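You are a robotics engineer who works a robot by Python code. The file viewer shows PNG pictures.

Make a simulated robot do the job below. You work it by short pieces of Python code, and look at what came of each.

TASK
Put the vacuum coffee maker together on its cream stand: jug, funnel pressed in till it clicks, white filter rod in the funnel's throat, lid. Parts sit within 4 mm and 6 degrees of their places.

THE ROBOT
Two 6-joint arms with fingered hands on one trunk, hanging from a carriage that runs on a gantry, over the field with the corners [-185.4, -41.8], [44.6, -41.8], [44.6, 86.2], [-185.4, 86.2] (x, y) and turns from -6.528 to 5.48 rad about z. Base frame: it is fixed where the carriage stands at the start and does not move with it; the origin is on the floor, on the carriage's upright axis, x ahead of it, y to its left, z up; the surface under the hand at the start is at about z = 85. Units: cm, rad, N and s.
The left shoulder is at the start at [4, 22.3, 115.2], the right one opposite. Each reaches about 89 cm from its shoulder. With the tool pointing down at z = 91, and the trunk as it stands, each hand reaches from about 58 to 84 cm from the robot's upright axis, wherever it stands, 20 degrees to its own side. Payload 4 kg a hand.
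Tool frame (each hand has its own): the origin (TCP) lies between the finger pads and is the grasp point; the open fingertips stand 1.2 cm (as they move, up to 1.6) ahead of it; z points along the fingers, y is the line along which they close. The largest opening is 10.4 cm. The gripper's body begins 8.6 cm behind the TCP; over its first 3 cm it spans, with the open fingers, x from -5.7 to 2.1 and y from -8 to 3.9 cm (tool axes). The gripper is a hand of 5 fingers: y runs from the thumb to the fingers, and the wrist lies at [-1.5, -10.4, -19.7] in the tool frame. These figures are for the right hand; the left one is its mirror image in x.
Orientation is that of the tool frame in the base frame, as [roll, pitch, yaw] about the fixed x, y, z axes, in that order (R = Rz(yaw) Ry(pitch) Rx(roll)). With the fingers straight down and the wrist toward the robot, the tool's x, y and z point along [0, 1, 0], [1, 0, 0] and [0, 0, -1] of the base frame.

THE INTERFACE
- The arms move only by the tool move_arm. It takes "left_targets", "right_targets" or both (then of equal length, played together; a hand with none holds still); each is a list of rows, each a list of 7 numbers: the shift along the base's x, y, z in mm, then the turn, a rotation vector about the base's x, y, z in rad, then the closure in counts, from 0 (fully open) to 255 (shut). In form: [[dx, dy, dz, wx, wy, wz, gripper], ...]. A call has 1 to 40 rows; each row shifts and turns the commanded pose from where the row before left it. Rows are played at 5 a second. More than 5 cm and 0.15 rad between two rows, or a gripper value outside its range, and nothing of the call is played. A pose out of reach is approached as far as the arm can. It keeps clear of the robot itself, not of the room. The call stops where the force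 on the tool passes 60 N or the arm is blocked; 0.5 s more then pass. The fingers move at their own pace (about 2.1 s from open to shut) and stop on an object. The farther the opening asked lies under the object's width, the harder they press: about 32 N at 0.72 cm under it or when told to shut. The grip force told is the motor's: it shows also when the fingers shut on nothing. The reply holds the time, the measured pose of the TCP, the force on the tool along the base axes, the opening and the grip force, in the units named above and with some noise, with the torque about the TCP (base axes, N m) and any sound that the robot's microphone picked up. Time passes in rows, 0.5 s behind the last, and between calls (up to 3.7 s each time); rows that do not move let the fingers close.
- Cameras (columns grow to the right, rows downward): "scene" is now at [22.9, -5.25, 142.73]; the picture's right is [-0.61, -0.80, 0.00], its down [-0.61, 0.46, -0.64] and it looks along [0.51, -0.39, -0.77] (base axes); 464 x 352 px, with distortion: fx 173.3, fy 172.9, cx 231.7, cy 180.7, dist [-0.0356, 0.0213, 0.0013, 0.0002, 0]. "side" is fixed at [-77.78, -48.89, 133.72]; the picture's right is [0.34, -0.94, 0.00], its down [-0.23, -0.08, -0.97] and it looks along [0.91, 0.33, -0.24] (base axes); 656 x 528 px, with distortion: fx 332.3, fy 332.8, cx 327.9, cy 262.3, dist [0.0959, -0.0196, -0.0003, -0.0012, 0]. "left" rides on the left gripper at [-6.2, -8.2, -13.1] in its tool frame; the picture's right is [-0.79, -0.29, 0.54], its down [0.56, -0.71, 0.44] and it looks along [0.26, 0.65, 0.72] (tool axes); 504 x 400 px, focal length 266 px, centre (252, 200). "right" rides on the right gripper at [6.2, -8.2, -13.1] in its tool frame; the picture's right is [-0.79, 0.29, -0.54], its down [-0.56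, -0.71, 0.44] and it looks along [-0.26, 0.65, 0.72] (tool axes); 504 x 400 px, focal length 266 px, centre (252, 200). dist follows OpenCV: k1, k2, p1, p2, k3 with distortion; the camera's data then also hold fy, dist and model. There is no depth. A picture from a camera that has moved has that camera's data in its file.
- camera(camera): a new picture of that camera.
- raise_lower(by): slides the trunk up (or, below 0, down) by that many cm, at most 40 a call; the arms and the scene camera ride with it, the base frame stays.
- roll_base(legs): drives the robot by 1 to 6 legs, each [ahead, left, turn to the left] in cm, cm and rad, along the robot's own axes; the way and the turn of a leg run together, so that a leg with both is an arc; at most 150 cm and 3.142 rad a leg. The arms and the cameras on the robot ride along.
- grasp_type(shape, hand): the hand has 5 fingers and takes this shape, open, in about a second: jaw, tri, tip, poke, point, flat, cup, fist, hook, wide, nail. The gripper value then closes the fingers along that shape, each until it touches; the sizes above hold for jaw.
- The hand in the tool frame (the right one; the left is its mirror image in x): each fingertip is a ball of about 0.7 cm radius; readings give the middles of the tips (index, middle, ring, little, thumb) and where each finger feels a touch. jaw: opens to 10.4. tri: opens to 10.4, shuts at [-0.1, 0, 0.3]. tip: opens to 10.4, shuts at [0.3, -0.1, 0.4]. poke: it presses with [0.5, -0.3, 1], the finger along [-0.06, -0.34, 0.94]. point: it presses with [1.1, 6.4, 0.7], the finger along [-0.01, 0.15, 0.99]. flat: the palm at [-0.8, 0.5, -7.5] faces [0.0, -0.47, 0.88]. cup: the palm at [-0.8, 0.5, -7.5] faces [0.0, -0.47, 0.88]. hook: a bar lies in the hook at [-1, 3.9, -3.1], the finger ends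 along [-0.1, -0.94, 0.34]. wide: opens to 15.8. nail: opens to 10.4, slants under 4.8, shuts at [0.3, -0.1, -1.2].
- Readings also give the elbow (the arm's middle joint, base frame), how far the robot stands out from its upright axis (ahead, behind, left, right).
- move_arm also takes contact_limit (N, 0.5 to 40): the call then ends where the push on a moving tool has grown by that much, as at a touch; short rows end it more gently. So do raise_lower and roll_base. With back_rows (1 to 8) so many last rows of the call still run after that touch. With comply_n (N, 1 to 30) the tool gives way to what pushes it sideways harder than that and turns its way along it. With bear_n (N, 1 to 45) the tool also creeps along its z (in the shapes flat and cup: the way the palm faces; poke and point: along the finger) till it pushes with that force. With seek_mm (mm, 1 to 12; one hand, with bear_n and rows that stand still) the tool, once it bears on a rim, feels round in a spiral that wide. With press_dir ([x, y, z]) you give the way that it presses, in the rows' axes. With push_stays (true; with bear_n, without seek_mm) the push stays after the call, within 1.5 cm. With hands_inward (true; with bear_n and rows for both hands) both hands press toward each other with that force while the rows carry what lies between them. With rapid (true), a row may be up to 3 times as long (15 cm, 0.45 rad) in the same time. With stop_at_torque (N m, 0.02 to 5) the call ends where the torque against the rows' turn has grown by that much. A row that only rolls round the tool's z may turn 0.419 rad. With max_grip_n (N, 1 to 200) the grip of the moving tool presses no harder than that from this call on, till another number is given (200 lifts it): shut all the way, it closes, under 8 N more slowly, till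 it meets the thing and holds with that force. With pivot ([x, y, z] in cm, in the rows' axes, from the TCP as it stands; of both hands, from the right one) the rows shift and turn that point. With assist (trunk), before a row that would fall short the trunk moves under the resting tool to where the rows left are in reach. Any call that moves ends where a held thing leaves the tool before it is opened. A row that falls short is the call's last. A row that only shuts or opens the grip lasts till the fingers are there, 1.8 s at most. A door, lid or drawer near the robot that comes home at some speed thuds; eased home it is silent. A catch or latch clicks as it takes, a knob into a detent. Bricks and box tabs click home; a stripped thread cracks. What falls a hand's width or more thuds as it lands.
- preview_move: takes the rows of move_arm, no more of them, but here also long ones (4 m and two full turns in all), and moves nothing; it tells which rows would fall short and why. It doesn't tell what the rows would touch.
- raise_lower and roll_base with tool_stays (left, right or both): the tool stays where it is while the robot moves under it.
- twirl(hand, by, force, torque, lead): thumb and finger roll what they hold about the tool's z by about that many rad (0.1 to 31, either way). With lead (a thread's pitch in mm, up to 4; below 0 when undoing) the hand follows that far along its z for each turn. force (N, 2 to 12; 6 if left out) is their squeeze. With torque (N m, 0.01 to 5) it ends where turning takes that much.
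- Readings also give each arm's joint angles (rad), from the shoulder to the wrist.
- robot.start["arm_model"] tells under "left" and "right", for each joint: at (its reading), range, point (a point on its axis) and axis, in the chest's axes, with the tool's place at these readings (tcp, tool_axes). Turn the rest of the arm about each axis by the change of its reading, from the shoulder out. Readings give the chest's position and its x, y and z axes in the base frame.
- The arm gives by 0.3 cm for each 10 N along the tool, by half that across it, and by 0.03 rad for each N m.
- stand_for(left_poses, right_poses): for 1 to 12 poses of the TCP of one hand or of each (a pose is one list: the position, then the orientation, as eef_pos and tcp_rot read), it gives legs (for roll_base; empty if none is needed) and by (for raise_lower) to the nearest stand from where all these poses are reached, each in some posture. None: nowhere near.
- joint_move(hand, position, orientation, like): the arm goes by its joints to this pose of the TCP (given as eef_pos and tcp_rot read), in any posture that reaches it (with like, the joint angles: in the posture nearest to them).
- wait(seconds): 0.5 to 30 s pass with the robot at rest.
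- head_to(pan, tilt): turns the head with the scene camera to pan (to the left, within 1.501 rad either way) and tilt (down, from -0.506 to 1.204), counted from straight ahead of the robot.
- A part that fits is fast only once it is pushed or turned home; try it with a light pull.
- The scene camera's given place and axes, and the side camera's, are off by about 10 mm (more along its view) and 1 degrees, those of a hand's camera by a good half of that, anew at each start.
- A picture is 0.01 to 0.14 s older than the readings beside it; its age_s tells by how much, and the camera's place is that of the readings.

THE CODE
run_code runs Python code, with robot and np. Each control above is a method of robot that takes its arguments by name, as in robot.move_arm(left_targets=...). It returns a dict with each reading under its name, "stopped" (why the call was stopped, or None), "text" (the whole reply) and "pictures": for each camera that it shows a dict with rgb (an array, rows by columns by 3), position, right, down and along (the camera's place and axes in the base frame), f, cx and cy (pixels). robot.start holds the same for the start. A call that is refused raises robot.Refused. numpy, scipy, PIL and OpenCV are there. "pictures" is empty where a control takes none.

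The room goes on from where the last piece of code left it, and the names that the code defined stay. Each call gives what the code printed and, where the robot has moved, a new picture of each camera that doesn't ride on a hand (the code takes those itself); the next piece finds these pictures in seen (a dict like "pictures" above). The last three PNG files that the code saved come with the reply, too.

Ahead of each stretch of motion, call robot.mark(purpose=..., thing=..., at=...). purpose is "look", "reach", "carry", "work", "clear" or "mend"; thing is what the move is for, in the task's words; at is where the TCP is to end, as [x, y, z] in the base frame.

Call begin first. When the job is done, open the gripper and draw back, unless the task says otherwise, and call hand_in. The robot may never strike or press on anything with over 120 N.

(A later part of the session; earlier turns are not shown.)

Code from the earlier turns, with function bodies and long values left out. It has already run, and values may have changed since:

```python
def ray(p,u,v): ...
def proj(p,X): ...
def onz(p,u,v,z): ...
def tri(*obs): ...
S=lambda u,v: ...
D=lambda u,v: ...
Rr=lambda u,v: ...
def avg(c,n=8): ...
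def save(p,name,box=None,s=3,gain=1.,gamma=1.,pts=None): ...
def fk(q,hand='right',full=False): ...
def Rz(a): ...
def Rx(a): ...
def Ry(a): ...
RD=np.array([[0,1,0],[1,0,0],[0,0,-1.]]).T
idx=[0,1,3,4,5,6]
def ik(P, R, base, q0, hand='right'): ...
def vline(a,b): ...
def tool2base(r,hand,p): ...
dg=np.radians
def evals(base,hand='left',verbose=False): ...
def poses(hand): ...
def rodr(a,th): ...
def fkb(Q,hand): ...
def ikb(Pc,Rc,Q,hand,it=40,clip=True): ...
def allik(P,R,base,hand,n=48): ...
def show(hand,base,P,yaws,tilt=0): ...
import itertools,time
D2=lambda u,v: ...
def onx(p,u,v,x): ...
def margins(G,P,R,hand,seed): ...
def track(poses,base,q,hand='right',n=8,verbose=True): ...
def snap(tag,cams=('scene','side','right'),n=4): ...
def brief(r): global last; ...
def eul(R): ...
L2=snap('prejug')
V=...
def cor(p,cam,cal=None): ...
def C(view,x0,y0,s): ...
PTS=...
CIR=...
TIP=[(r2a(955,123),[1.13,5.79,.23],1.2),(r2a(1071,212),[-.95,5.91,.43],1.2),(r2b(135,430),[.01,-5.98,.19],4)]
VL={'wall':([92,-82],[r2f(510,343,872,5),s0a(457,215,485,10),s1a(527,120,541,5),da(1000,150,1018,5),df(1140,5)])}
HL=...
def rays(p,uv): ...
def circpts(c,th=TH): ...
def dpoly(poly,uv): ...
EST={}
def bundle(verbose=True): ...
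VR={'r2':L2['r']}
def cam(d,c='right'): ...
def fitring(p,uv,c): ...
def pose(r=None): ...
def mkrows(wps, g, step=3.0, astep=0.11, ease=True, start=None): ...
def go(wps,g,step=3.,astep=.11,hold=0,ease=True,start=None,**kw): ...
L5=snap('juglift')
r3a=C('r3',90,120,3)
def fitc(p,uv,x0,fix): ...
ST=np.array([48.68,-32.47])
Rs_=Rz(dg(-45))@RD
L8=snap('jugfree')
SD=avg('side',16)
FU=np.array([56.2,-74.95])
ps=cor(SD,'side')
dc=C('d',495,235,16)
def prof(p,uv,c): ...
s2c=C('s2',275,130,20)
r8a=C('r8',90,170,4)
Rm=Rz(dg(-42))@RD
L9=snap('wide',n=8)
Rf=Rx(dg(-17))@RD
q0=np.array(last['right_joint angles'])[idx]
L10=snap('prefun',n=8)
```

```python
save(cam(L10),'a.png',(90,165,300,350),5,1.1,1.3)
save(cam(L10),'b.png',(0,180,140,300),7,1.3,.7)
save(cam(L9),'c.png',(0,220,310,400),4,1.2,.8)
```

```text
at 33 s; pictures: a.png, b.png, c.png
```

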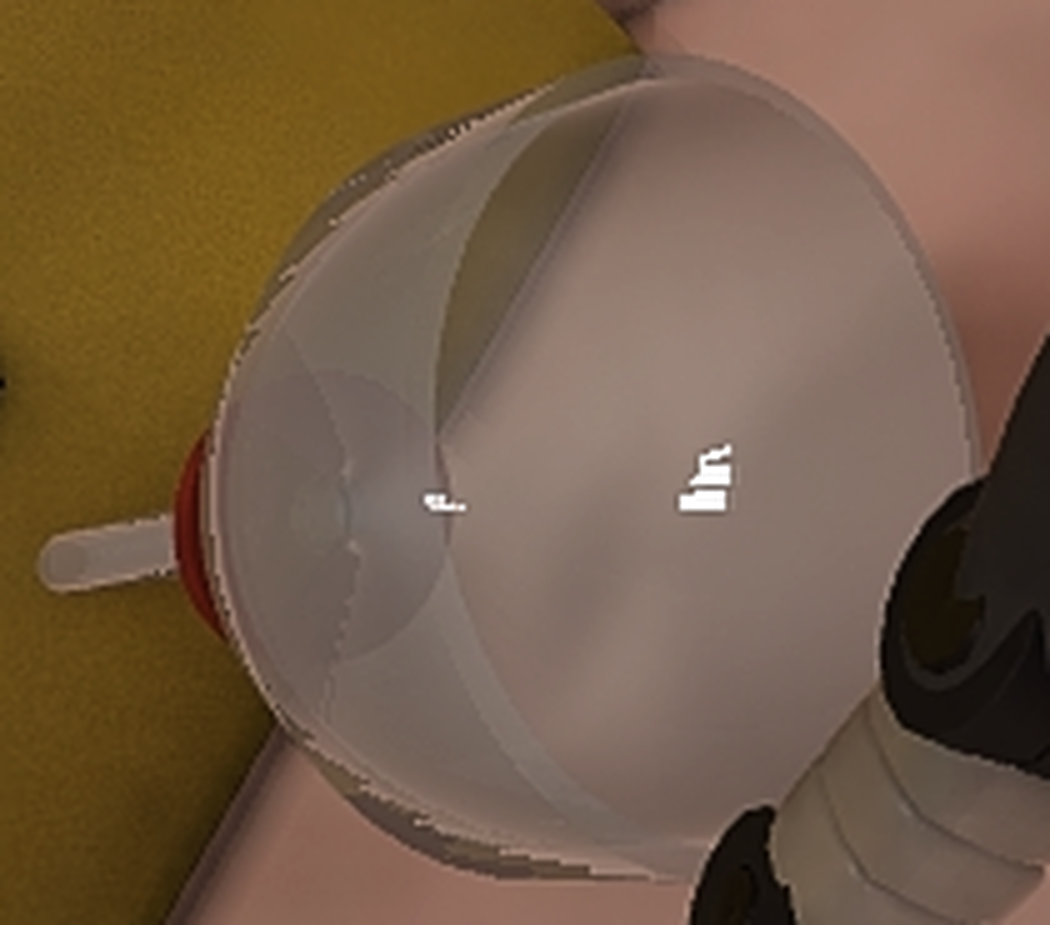

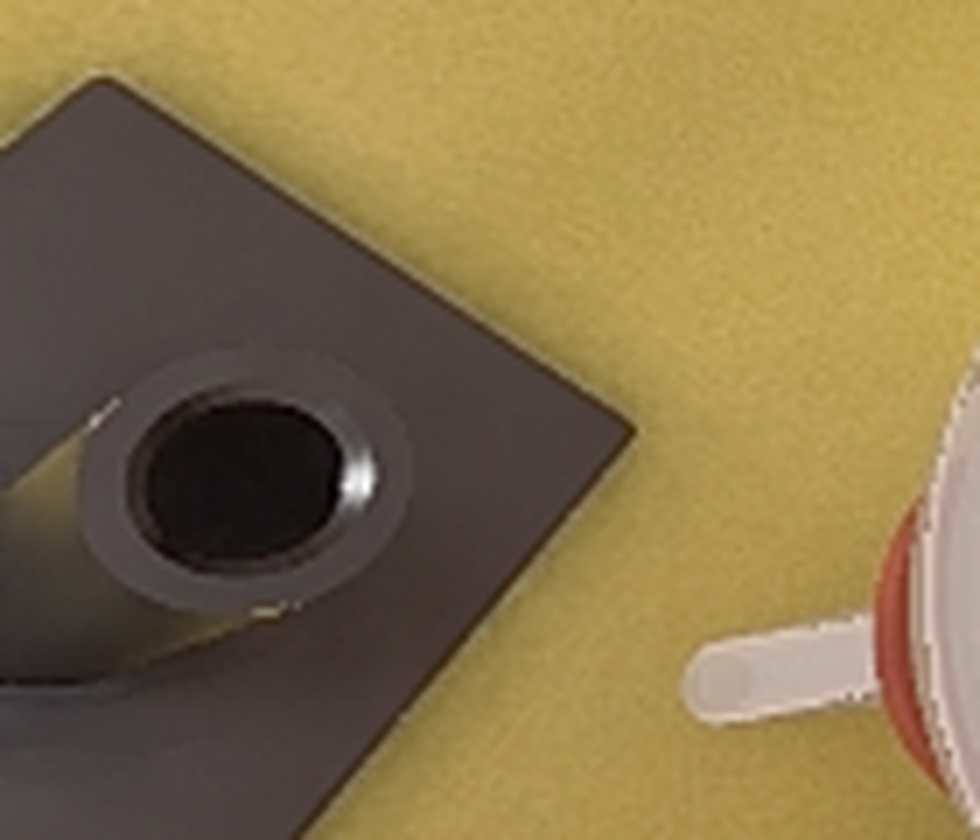

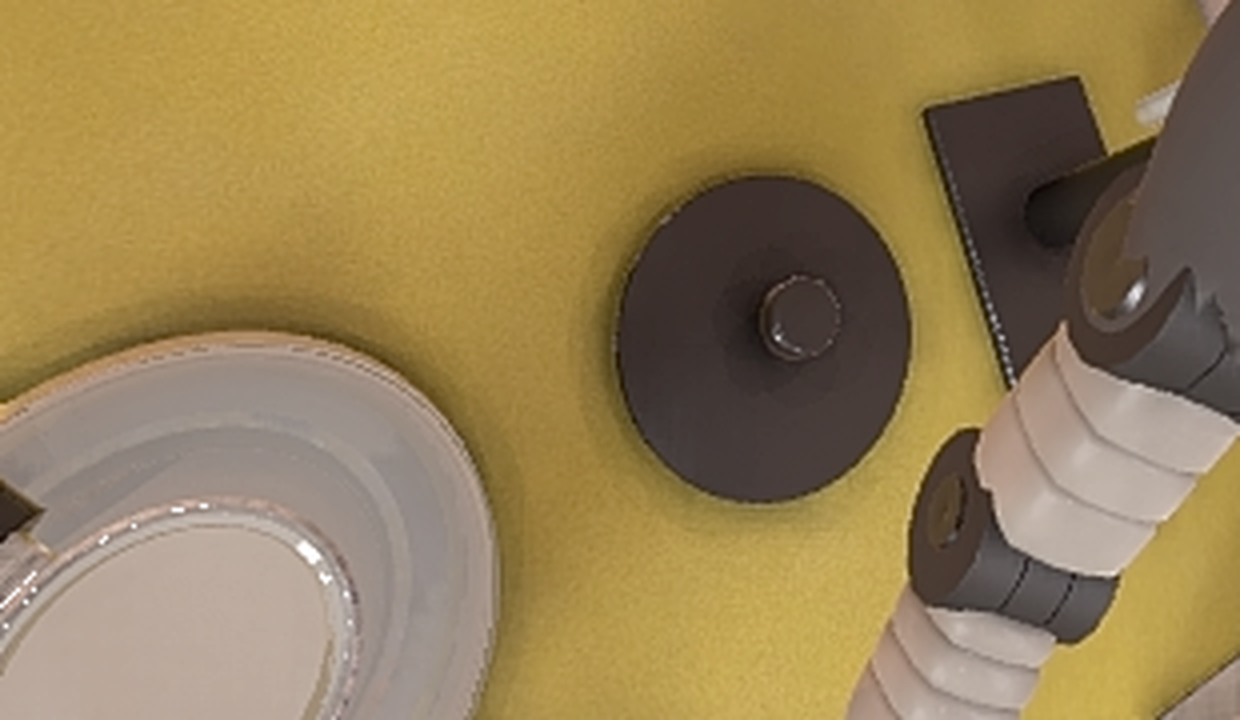

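```python
V.pop('s5',None);V.pop('s2',None)
V['r9']=(L9['right'],'right');V['r10']=(L10['right'],'right')
r10a=C('r10',90,165,5);r10b=C('r10',0,180,7);r9a=C('r9',0,220,4)
PTS['tube']+=[r10b(245,478)];PTS['rk1']+=[r10b(103,73),r9a(923,112)];PTS['rk3']+=[r10b(637,431),r9a(1078,76)]
PTS['foot']=[r3a(908,555),C('r5',335,255,8)(148,455),r10b(722,684),r9a(1148,113)]
PTS['knob']+=[r9a(805,314)];PTS['farcorner']+=[C('r9',0,0,2)(536,286),r10a(648,66)]
CIR['lid'][1].append(r9a(617,340,665,218,770,175,865,215,911,330,870,450,760,503,660,455))
CIR['rim']=([*FU,109.85,5.75],[r10a(660,53,760,72,860,145,930,260,975,430,680,882,560,84),dc(150,200,778,255,450,180)])
CIR['flange']=([*FU,97.9,2.9],[r10a(325,368,400,398,448,500,425,600,360,655,260,385),C('r5',335,255,8)(625,215,622,290,660,400,720,480,780,520,815,495),dc(222,730,270,708)])
HL['edgex'][1].extend([C('r10',0,0,2)(112,1,300,207),C('r9',0,0,2)(1,234,400,274)])
VL['wall'][1].extend([C('r10',0,0,2)(1005,48,750,178),C('r9',0,0,2)(742,3,560,208)])
TIP+= [(C('r10',0,0,2)(577,290),[1.45,8.5,-1.79],1.5),(C('r10',0,0,2)(620,323),[-1.03,8.55,-1.61],1.5)];VR['r10']=L10['r']
t0=time.time();bundle();print(time.time()-t0)
print(EST['vr10'])
print('jug mouth from above',fitc(cam(L9),r9a(200,495,290,510,350,580,360,660,100,525)[1],[*ST,101.7,2.9],[2,3]))
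print('thumb',[ (pose(L9['r'])[1].T@(X-pose(L9['r'])[0])).round(2) for X in [tri((cam(L9,'side'),385+u/11-.5,170+v/11-.5),(cam(L9),a/2-.5,b/2-.5))[0] for u,v,a,b in [(362,650,506,715),(408,570,590,600)]]])
```

```text
right [-0.58  0.3  -1.04] [-0.23  0.2   0.25] sd [0.07 0.07 0.14]
scene [ 0.15  0.03 -2.14] [0.54 0.32 0.87] sd [0.34 0.39 0.28]
side [-0.17  0.03  0.01] [ 0.31  0.54 -0.07] sd [0.45 0.49 0.4 ]
corner [ 84.77 -23.05  84.64] sd [0.28 0.15 0.21] rms 0.6 max 1.1
knob [ 51.44 -50.9   88.64] sd [0.1  0.11 0.17] rms 0.7 max 1.1
rodtop [ 42.26 -65.71  98.26] sd [0.11 0.12 0.14] rms 0.4 max 1.0
hend [ 81.68 -38.93  90.6 ] sd [0.16 0.12 0.28] rms 0.6 max 1.1
red [ 25.12 -30.82  87.47] sd [0.13 0.14 0.26] rms 0.3 max 0.6
tube [ 52.34 -65.73  96.76] sd [0.09 0.1  0.11] rms 0.3 max 0.7
rk1 [ 58.7  -60.75  85.35] sd [0.1  0.11 0.13] rms 1.1 max 3.8
rk2 [ 40.26 -71.03  85.06] sd [0.42 0.93 0.99] rms 0.1 max 0.3
cardb [ 32.03 -61.72  85.36] sd [0.15 0.18 0.23] rms 0.6 max 1.1
cardt [ 31.98 -76.79 111.31] sd [0.15 0.19 0.18] rms 0.1 max 0.1
wood [ 25.02 -49.62  85.76] sd [0.17 0.47 1.08] rms 0.0 max 0.1
barrel [ 29.02 -42.75  95.8 ] sd [0.14 0.15 0.24] rms 0.4 max 0.6
gasket [ 56.15 -74.84  97.77] sd [0.26 0.2  0.22] rms 0.1 max 0.2
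farcorner [ 84.66 -82.61  84.63] sd [0.2  0.2  0.22] rms 0.6 max 1.2
rk3 [ 58.82 -70.7   85.33] sd [0.09 0.12 0.16] rms 0.3 max 0.6
foot [ 56.07 -74.88  84.93] sd [0.1  0.13 0.17] rms 0.7 max 1.5
lid [ 51.4  -50.85  85.88   5.98] sd [0.1  0.11 0.15 0.03] rms 0.7 max 1.6
ringout [ 48.64 -32.27  88.29   6.38] sd [0.17 0.11 0.24 0.04] rms 0.5 max 1.0
mouth [ 72.28 -44.38  99.3    2.81] sd [0.07 0.11 0.14 0.02] rms 1.4 max 4.6
rim [ 56.09 -74.87 110.06   5.91] sd [0.14 0.14 0.17 0.07] rms 1.1 max 2.6
flange [ 56.13 -74.82  98.07   2.89] sd [0.1  0.11 0.13 0.03] rms 0.8 max 1.7
ball [ 72.38 -44.43  90.16   6.76] sd [0.08 0.12 0.19 0.05] rms 0.9 max 2.1
wall [ 90.73 -82.59] sd [0.15 0.18] rms 0.7 max 1.2
edgex [84.51  0.  ] sd [0.25 0.  ] rms 0.9 max 1.7
edgey [-22.78   1.57] sd [0.23 0.  ] rms 0.6 max 1.5
tip [ 0.12  0.1  -0.57  0.01 -0.11 -0.71  0.19 -1.26  0.13  0.66]
37.362526416778564
[ 0.01 -0.   -0.01  0.   -0.   -0.  ]
jug mouth from above (array([ 48.47, -32.35, 101.7 ,   2.9 ]), np.float64(0.4))
thumb [array([ 0.15, -6.76, -2.67]), array([ 0.4 , -4.77, -5.12])]
at 33 s; pictures: none, as the robot has not moved
```

```python
FU=np.array([56.1,-74.86])
robot.mark(purpose='reach',thing='funnel',at=[55.4,-75.25,107.95])
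r=go([([55.42,-75.1,110.5],Rf),([55.42,-75.25,107.95],Rf)],(0,18),1.0,hold=1)
L11=snap('atfun',n=8)
save(cam(L11),'a.png',(80,100,400,400),3.4,1.1,1.,pts=np.r_[circpts([*FU,110.06,5.9])[::6],[[*FU,84.9]]])
save(cam(L11,'side'),'b.png',(485,200,565,300),10,1.2,.8,pts=tool2base(last,'right',last['right_fingertips']))
print(tool2base(last,'right',last['right_fingertips'])-np.r_[FU,110.06])
```

```text
{'stopped': None, 't': 34.6, 'right_eef_pos': [55.68, -75.09, 107.95], 'right_tcp_rot': [-3.138, 0.297, 1.566], 'right_wrist_force': [0.0, -0.1, 0.0], 'right_ft_torque': [-0.02, 0.01, -0.01], 'right_opening': 14.52, 'right_grip_force': 0.1, 'right_shape': 'wide', 'right_fingertips': [[1.27, 7.99, -1.16], [-0.99, 8.19, -1.03], [-3.29, 7.87, -1.4], [-5.99, 7.18, -3.32], [-0.03, -7.91, -1.19]], 'right_joint angles': [0.836, 0.798, 0.0, 0.668, 0.675, -0.983, -0.738], 'right_elbow': [23.57, -46.62, 128.02], "right joints allow a turn about the tool's z of": [1.571, 0.0], 'robot x, y, heading': [-0.22, -0.15, 0.002], 'chest position': [-0.09, 0.09, 142.05]}
[[ 7.58  1.28 -1.4 ]
 [ 7.77 -0.92 -0.86]
 [ 7.44 -3.01  0.16]
 [ 6.75 -5.03  2.79]
 [-8.32  0.14 -0.94]]
at 35 s; pictures: scene, side, a.png, b.png
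```

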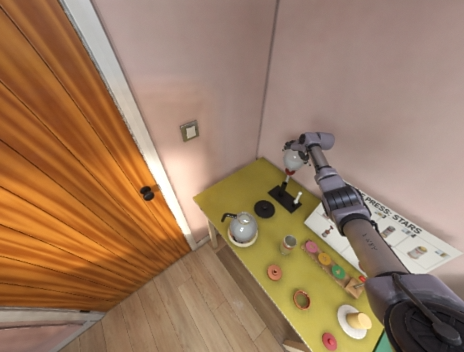

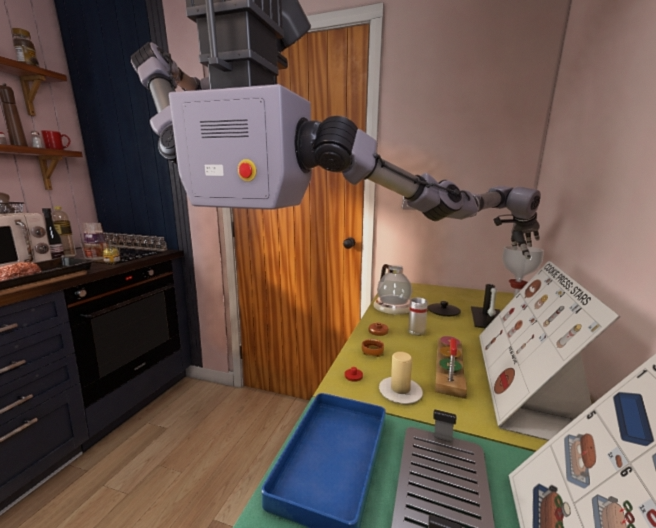

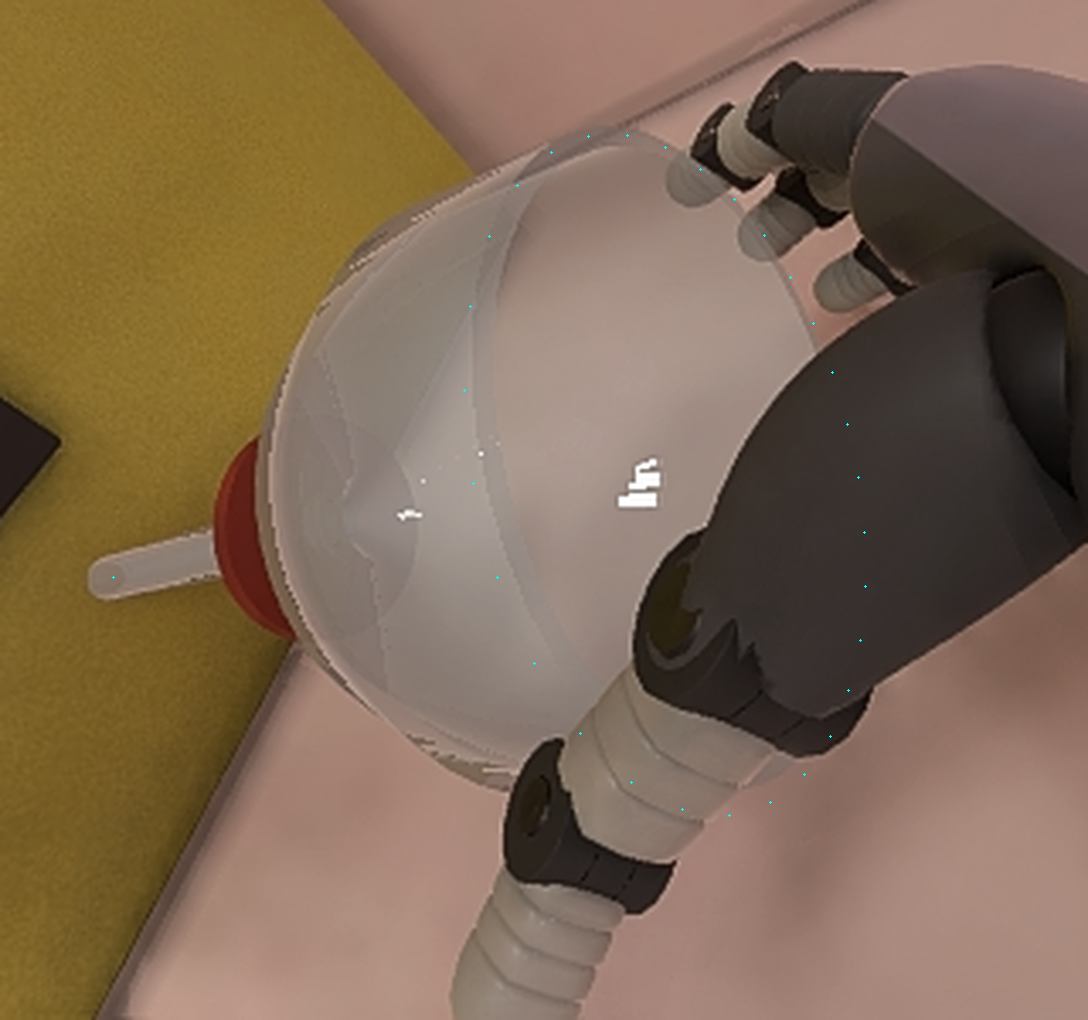

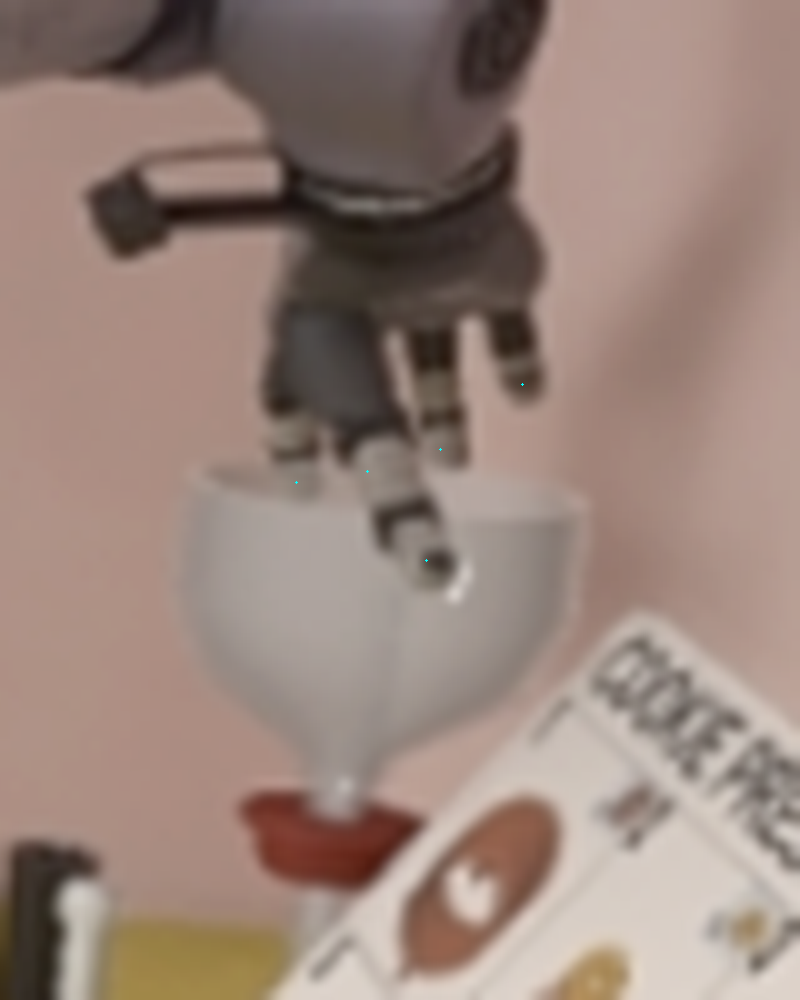

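```python
r=brief(robot.move_arm(right_targets=[[-1.5,0,-1,0,0,0,26],[0,0,0,0,0,0,80],[0,0,0,0,0,0,80],[0,0,0,0,0,0,80]],max_grip_n=24))
L12=snap('funheld',n=6)
save(cam(L12),'a.png',(80,100,400,400),3.4,1.1,1.,pts=np.r_[circpts([*FU,110.06,5.8])[::6],[[*FU,84.9]]])
save(cam(L12,'side'),'b.png',(485,200,565,300),10,1.2,.8,pts=tool2base(last,'right',last['right_fingertips']))
print(tool2base(last,'right',last['right_fingertips'])-np.r_[FU,110.06])
print([None if t is None else (tool2base(last,'right',t)-np.r_[FU,110.06]).round(2) for t in last.get('right_touch',[])])
```

```text
{'stopped': None, 't': 36.1, 'right_eef_pos': [55.49, -75.15, 107.92], 'right_tcp_rot': [3.141, 0.295, 1.566], 'right_wrist_force': [1.4, -1.3, 3.6], 'right_mean force': [-0.08, 0.28, 1.68], 'right_ft_torque': [0.13, -0.1, 0.03], 'right_opening': 13.07, 'right_grip_force': 24.1, 'right_shape': 'wide', 'right_fingertips': [[1.21, 7.12, -0.66], [-1.03, 6.91, -0.28], [-3.14, 6.77, -0.57], [-5.49, 6.05, -2.2], [-0.07, -6.24, -0.09]], 'right_touch': [[1.37, 6.34, -2.5], [-0.88, 6.49, -0.4], None, None, [0.12, -5.17, -2.26]], 'right_joint angles': [0.819, 0.803, 0.0, 0.686, 0.686, -0.983, -0.73], 'right_elbow': [23.58, -47.19, 128.01], "right joints allow a turn about the tool's z of": [1.571, 0.0], 'robot x, y, heading': [-0.22, -0.15, 0.002], 'chest position': [-0.07, 0.08, 142.05]}
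[[ 6.52  1.03 -1.86]
 [ 6.3  -1.23 -1.57]
 [ 6.15 -3.16 -0.68]
 [ 5.42 -4.93  1.56]
 [-6.85 -0.3  -2.04]]
[array([ 5.74,  1.72, -0.14]), array([ 5.88, -1.05, -1.5 ]), None, None, array([-5.78,  0.51, -0.02])]
at 36 s; pictures: scene, side, a.png, b.png
```

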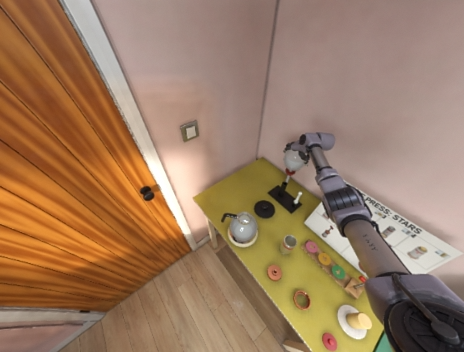

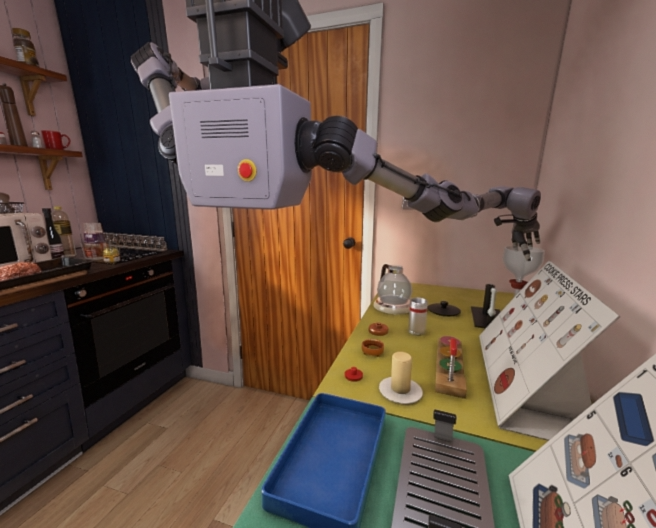

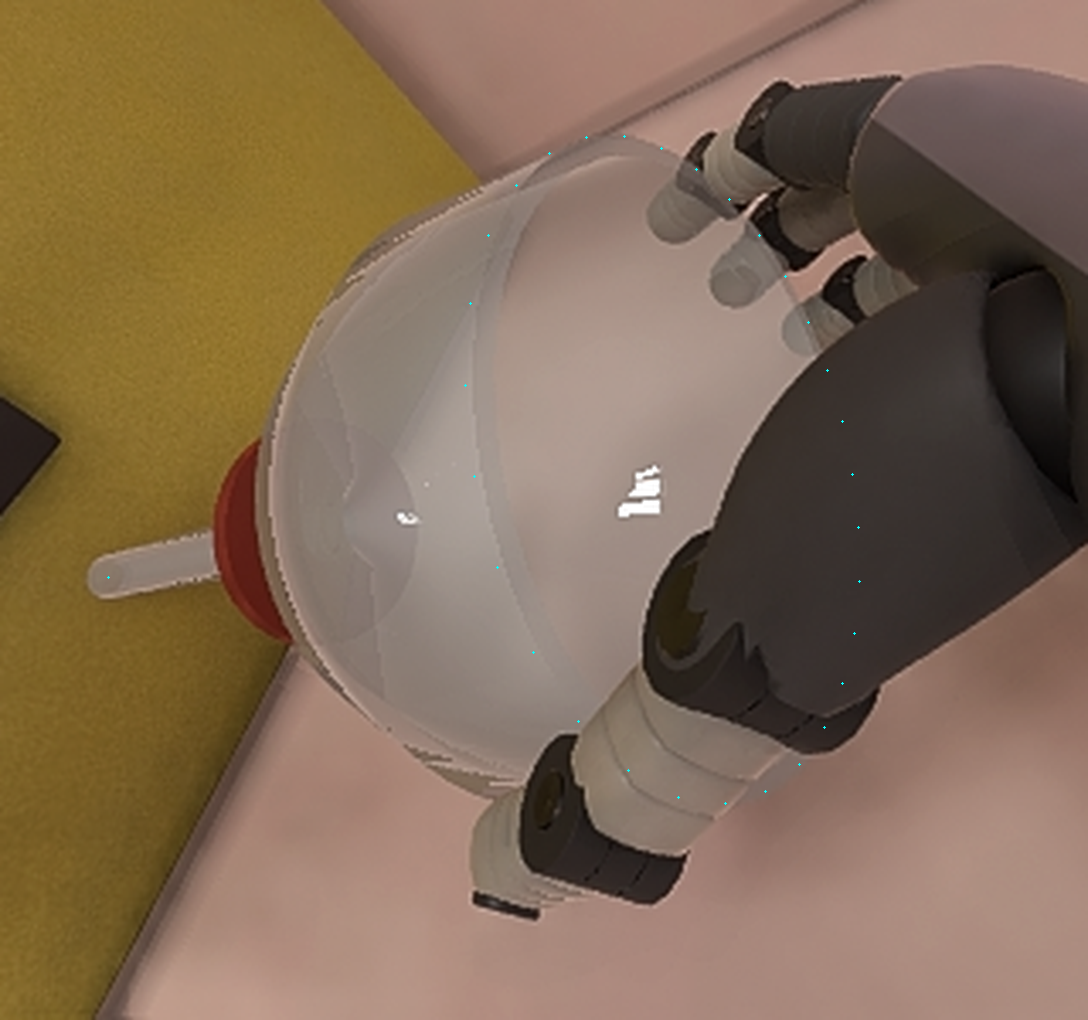

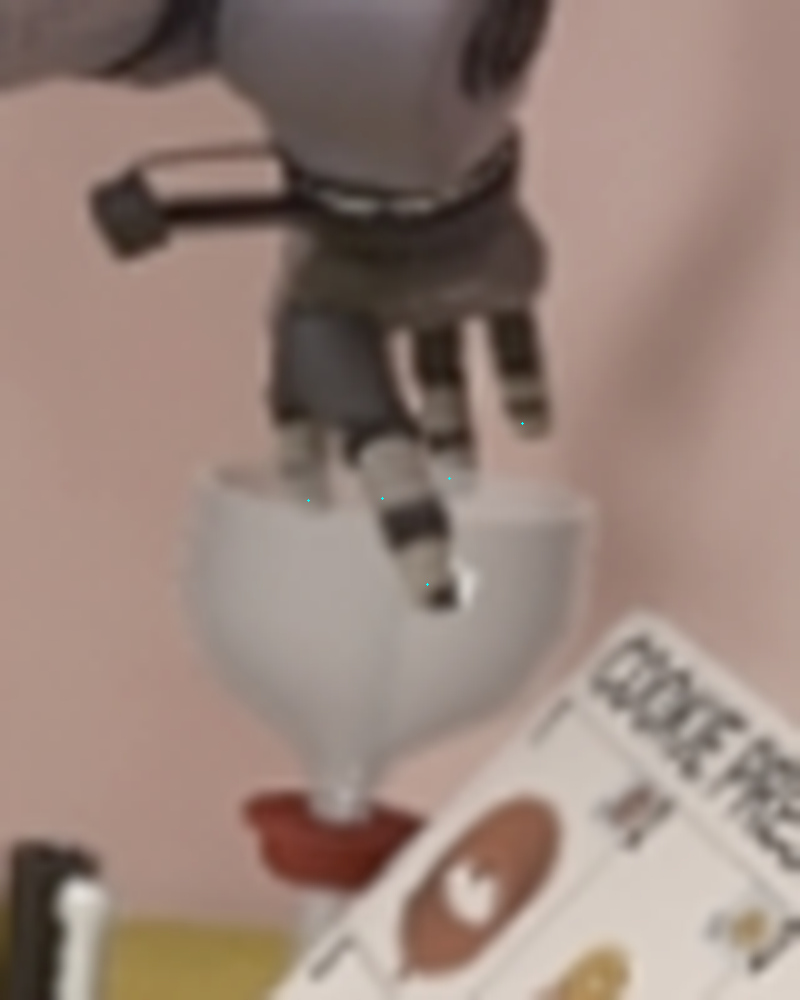

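```python
robot.mark(purpose='carry',thing='funnel',at=[48,-32.6,112])
r=brief(robot.move_arm(right_targets=[[0,0.3,2,0,0,0,80],[0,0.5,3,0,0,0,80],[0,0.5,3,0,0,0,80],[0,0,0,0,0,0,80],[0,0,0,0,0,0,80]]))
L13=snap('funlift',n=6)
save(cam(L13),'a.png',(80,100,400,400),3.4,1.1,1.,pts=np.r_[circpts([*FU,110.06+.8,5.8])[::6],[[*FU,84.9+.8]]])
print(last.get('right_touch'))
```

```text
{'stopped': None, 't': 37.6, 'right_eef_pos': [55.37, -75.13, 108.42], 'right_tcp_rot': [-3.139, 0.296, 1.567], 'right_wrist_force': [0.3, -0.2, -2.5], 'right_mean force': [-0.05, 0.07, -1.96], 'right_ft_torque': [-0.02, -0.01, -0.01], 'right_opening': 11.83, 'right_grip_force': 23.7, 'right_shape': 'wide', 'right_fingertips': [[1.18, 6.51, -0.21], [-1.01, 6.27, 0.15], [-3.12, 6.22, -0.16], [-5.5, 5.81, -1.99], [0.02, -6.47, -0.07]], 'right_touch': [[1.23, 5.82, -2.05], [-0.92, 5.8, 0.06], None, None, [0.06, -5.77, -1.81]], 'right_joint angles': [0.808, 0.81, 0.0, 0.719, 0.684, -1.004, -0.712], 'right_elbow': [23.15, -47.09, 127.64], "right joints allow a turn about the tool's z of": [1.571, 0.0], 'robot x, y, heading': [-0.22, -0.15, 0.002], 'chest position': [-0.1, 0.1, 142.05]}
[[1.23, 5.82, -2.05], [-0.92, 5.8, 0.06], None, None, [0.06, -5.77, -1.81]]
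at 38 s; pictures: scene, side, a.png
```

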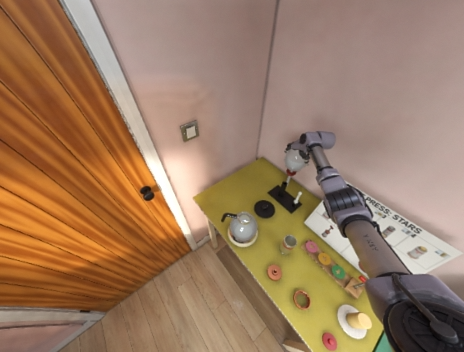

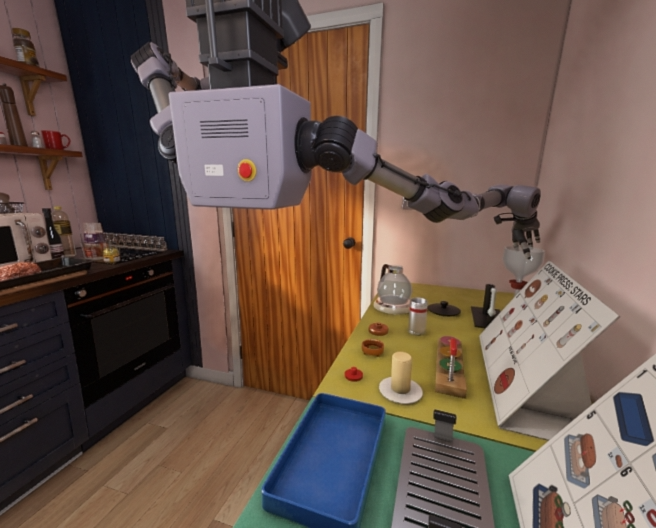

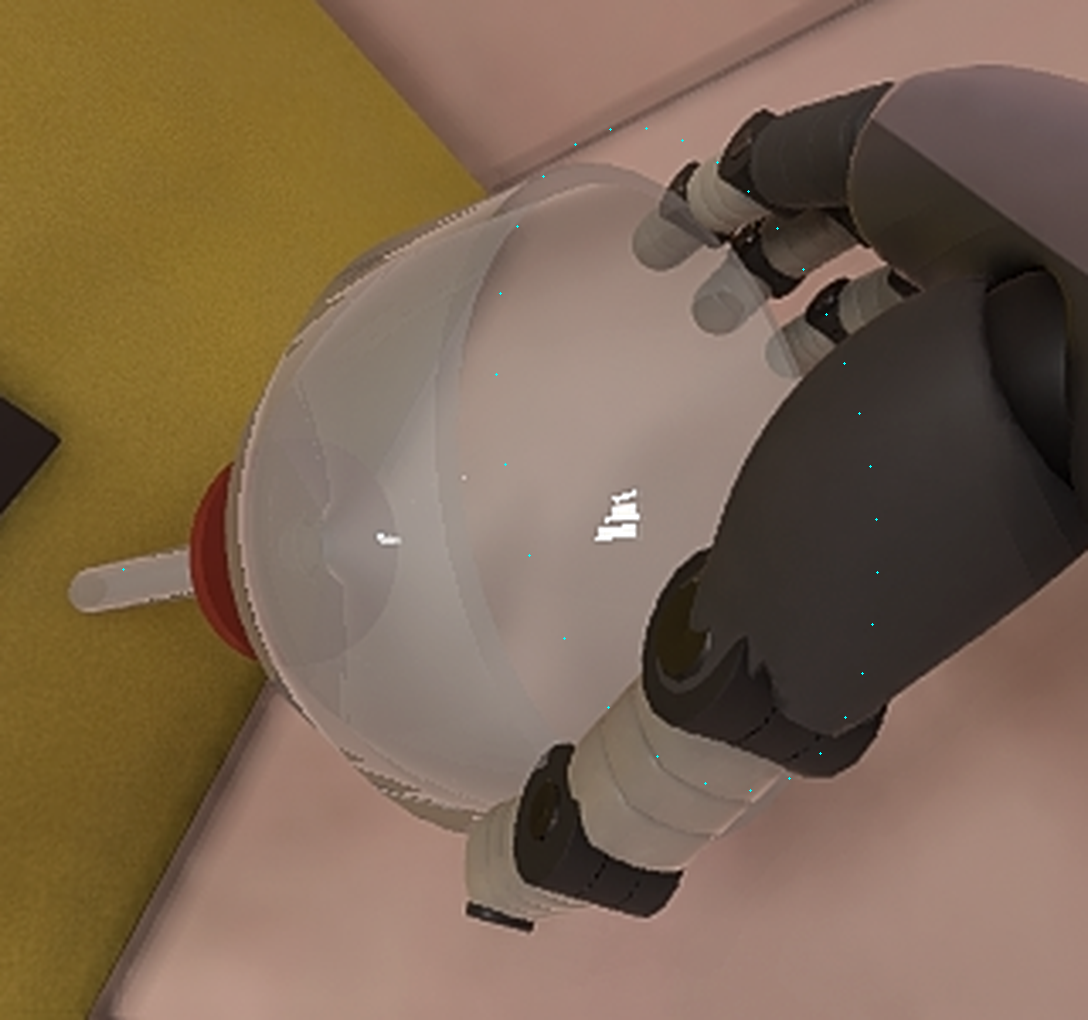

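```python
r=brief(robot.wait(seconds=1.5))
L14=snap('funwait',n=6)
a=L13['right']['rgb'].astype(float);b=L14['right']['rgb'].astype(float)
save({'rgb':np.clip(128+3*(b-a),0,255).astype(np.uint8)},'b.png',(80,100,400,400),3.4)
save(cam(L14),'a.png',(80,100,400,400),3.4,1.1,1.)
```

```text
{'stopped': None, 't': 39.1, 'right_eef_pos': [55.38, -75.12, 108.42], 'right_tcp_rot': [-3.139, 0.296, 1.567], 'right_wrist_force': [0.6, -0.6, -1.6], 'right_mean force': [0.23, -0.02, -2.09], 'right_ft_torque': [-0.01, 0.01, -0.02], 'right_opening': 11.66, 'right_grip_force': 24.1, 'right_shape': 'wide', 'right_fingertips': [[1.24, 6.47, -0.25], [-1.03, 6.35, 0.21], [-3.12, 6.22, -0.16], [-5.5, 5.81, -1.99], [-0.04, -6.5, -0.11]], 'right_touch': [[1.24, 5.69, -2.02], [-0.88, 5.79, 0.28], None, None, [0.15, -5.85, -1.85]], 'right_joint angles': [0.808, 0.81, 0.0, 0.719, 0.684, -1.004, -0.712], 'right_elbow': [23.15, -47.09, 127.64], 'robot x, y, heading': [-0.22, -0.15, 0.002], 'chest position': [-0.1, 0.1, 142.05]}
at 39 s; pictures: scene, side, b.png, a.png
```

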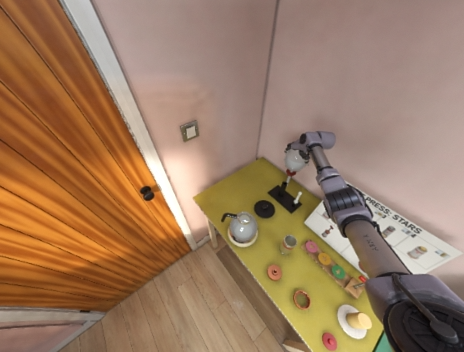

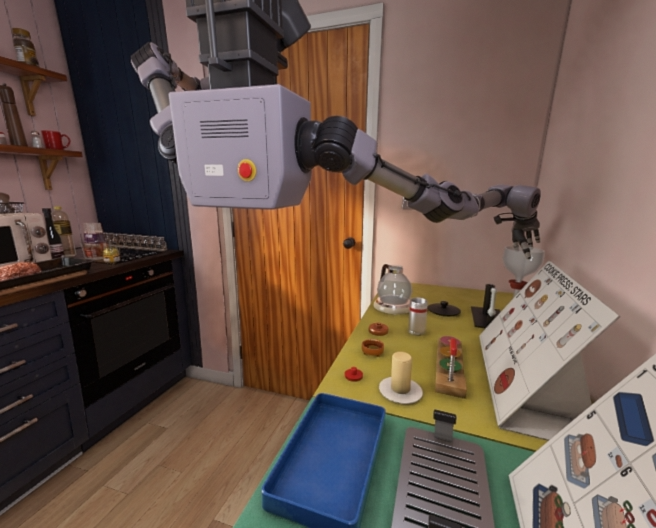

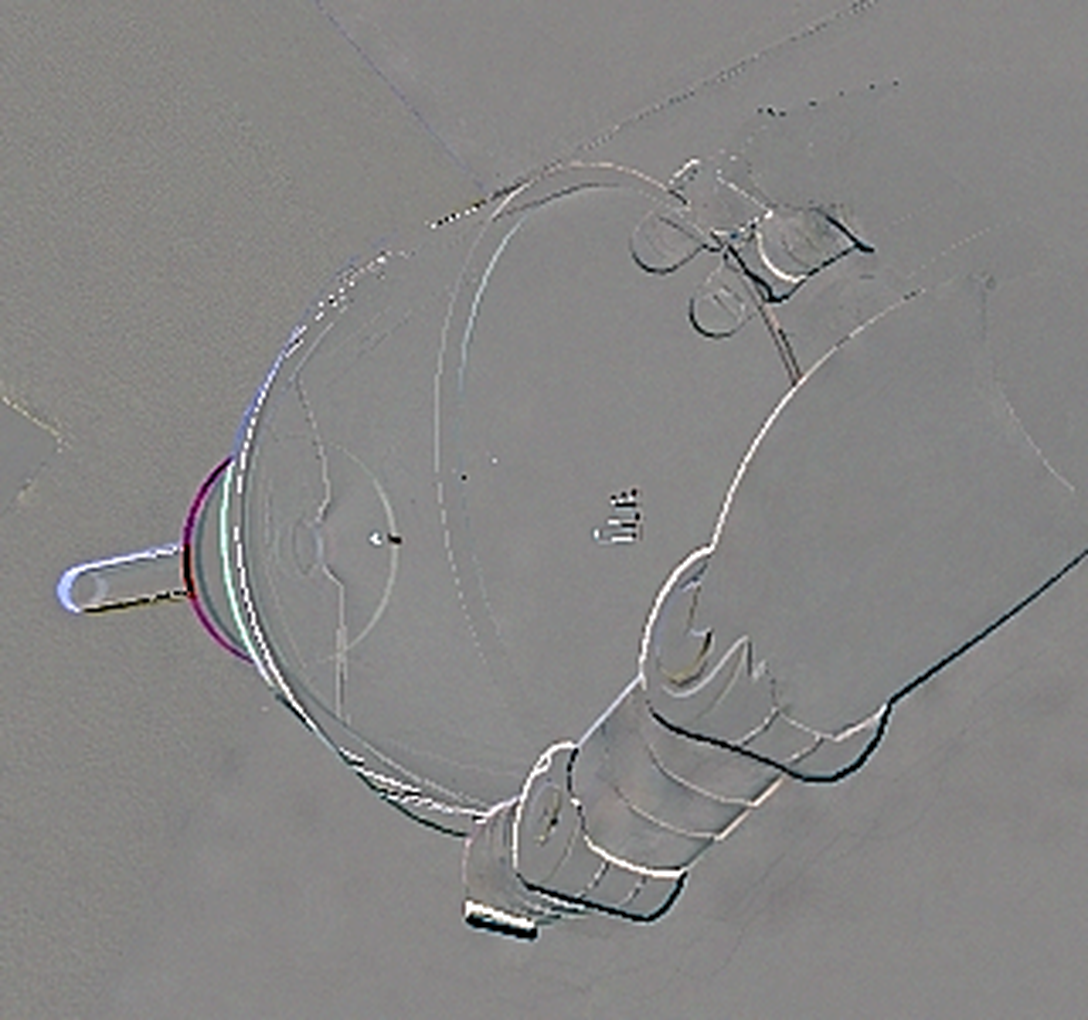

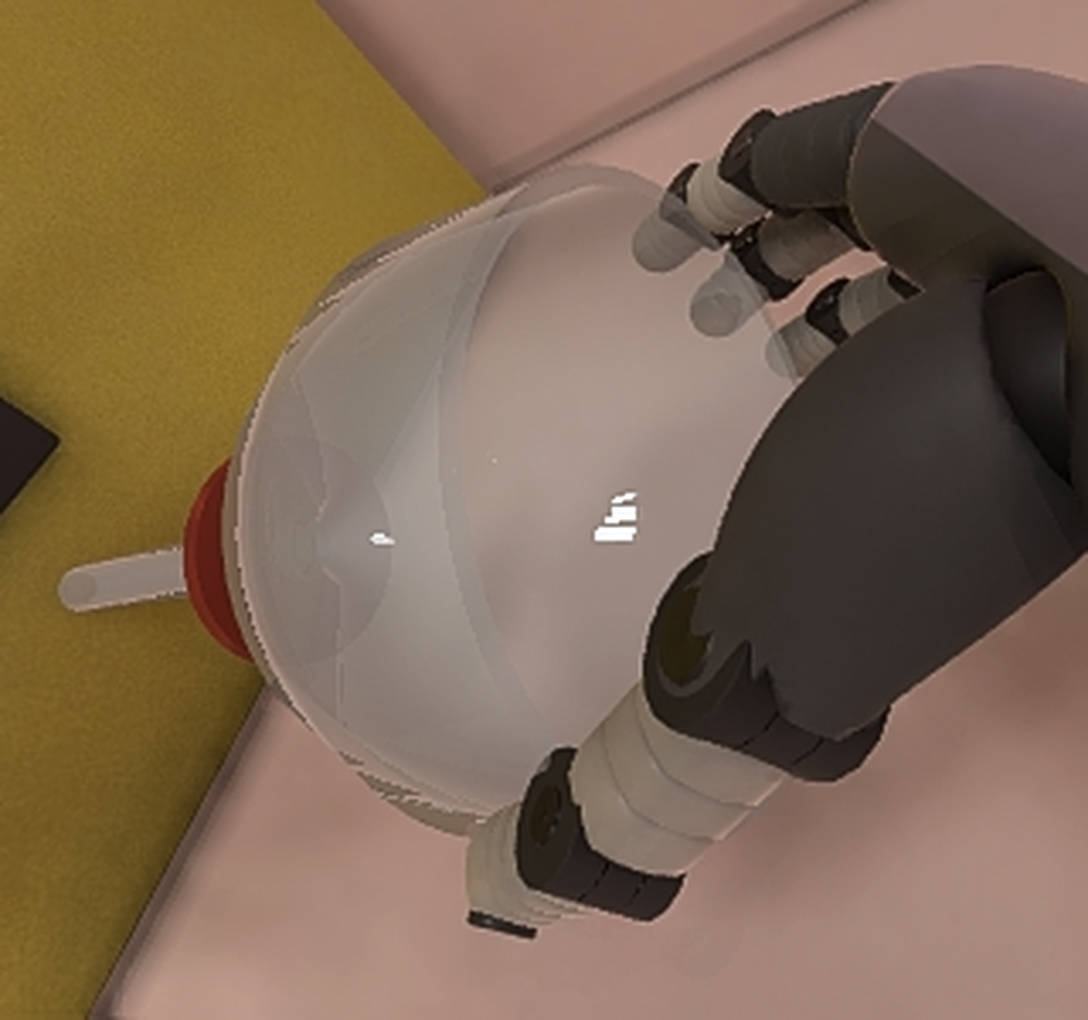

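```python
r=brief(robot.move_arm(right_targets=[[0,1,4,0,0,0,104],[0,2,6,0,0,0,104],[0,2,8,0,0,0,104]]))
L15=snap('fun15',n=4)
ok=last['right_wrist_force'][2]<-0.6 and last['right_opening']>11
if ok:
    r=brief(robot.raise_lower(by=11.5))
L16=snap('funup',n=6)
save(cam(L15),'c.png',(80,100,400,400),3.4,1.1,1.)
save(cam(L16),'a.png',(80,100,400,400),3.4,1.1,1.)
save(cam(L16,'side'),'b.png',(485,180,575,300),9,1.2,.8,pts=[[pose()[0][0],pose()[0][1],z] for z in np.arange(96,125,1)])
```

```text
{'stopped': None, 't': 40.2, 'right_eef_pos': [55.46, -74.54, 110.39], 'right_tcp_rot': [-3.139, 0.296, 1.567], 'right_wrist_force': [-0.7, 0.1, -2.4], 'right_ft_torque': [-0.03, -0.03, -0.02], 'right_opening': 11.67, 'right_grip_force': 24.1, 'right_shape': 'wide', 'right_fingertips': [[1.24, 6.47, -0.25], [-0.97, 6.23, 0.2], [-3.12, 6.22, -0.16], [-5.5, 5.81, -1.99], [-0.02, -6.48, -0.12]], 'right_touch': [[1.18, 5.69, -1.98], [-0.89, 5.79, 0.22], None, None, [0.1, -5.79, -1.82]], 'right_joint angles': [0.768, 0.827, 0.0, 0.827, 0.684, -1.061, -0.648], 'right_elbow': [22.61, -47.58, 127.34], "right joints allow a turn about the tool's z of": [1.745, -0.175], 'robot x, y, heading': [-0.22, -0.15, 0.002], 'chest position': [-0.1, 0.11, 142.05]}
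{'stopped': None, 't': 42.1, 'right_eef_pos': [55.46, -74.51, 121.74], 'right_tcp_rot': [-3.139, 0.296, 1.567], 'right_wrist_force': [-0.1, -0.3, -2.5], 'right_ft_torque': [0.0, 0.01, -0.02], 'right_opening': 11.68, 'right_grip_force': 24.1, 'right_shape': 'wide', 'right_fingertips': [[1.24, 6.47, -0.25], [-0.97, 6.23, 0.2], [-3.12, 6.22, -0.16], [-5.5, 5.81, -1.99], [-0.06, -6.5, -0.09]], 'right_touch': [[1.22, 5.63, -2.04], [-0.92, 5.77, 0.12], None, None, [0.15, -5.81, -1.74]], 'right_joint angles': [0.768, 0.829, 0.0, 0.826, 0.686, -1.061, -0.648], 'right_elbow': [22.46, -47.6, 138.8], 'robot x, y, heading': [-0.22, -0.15, 0.002], 'chest position': [-0.1, -0.08, 153.47]}
at 42 s; pictures: scene, side, c.png, a.png, b.png
```

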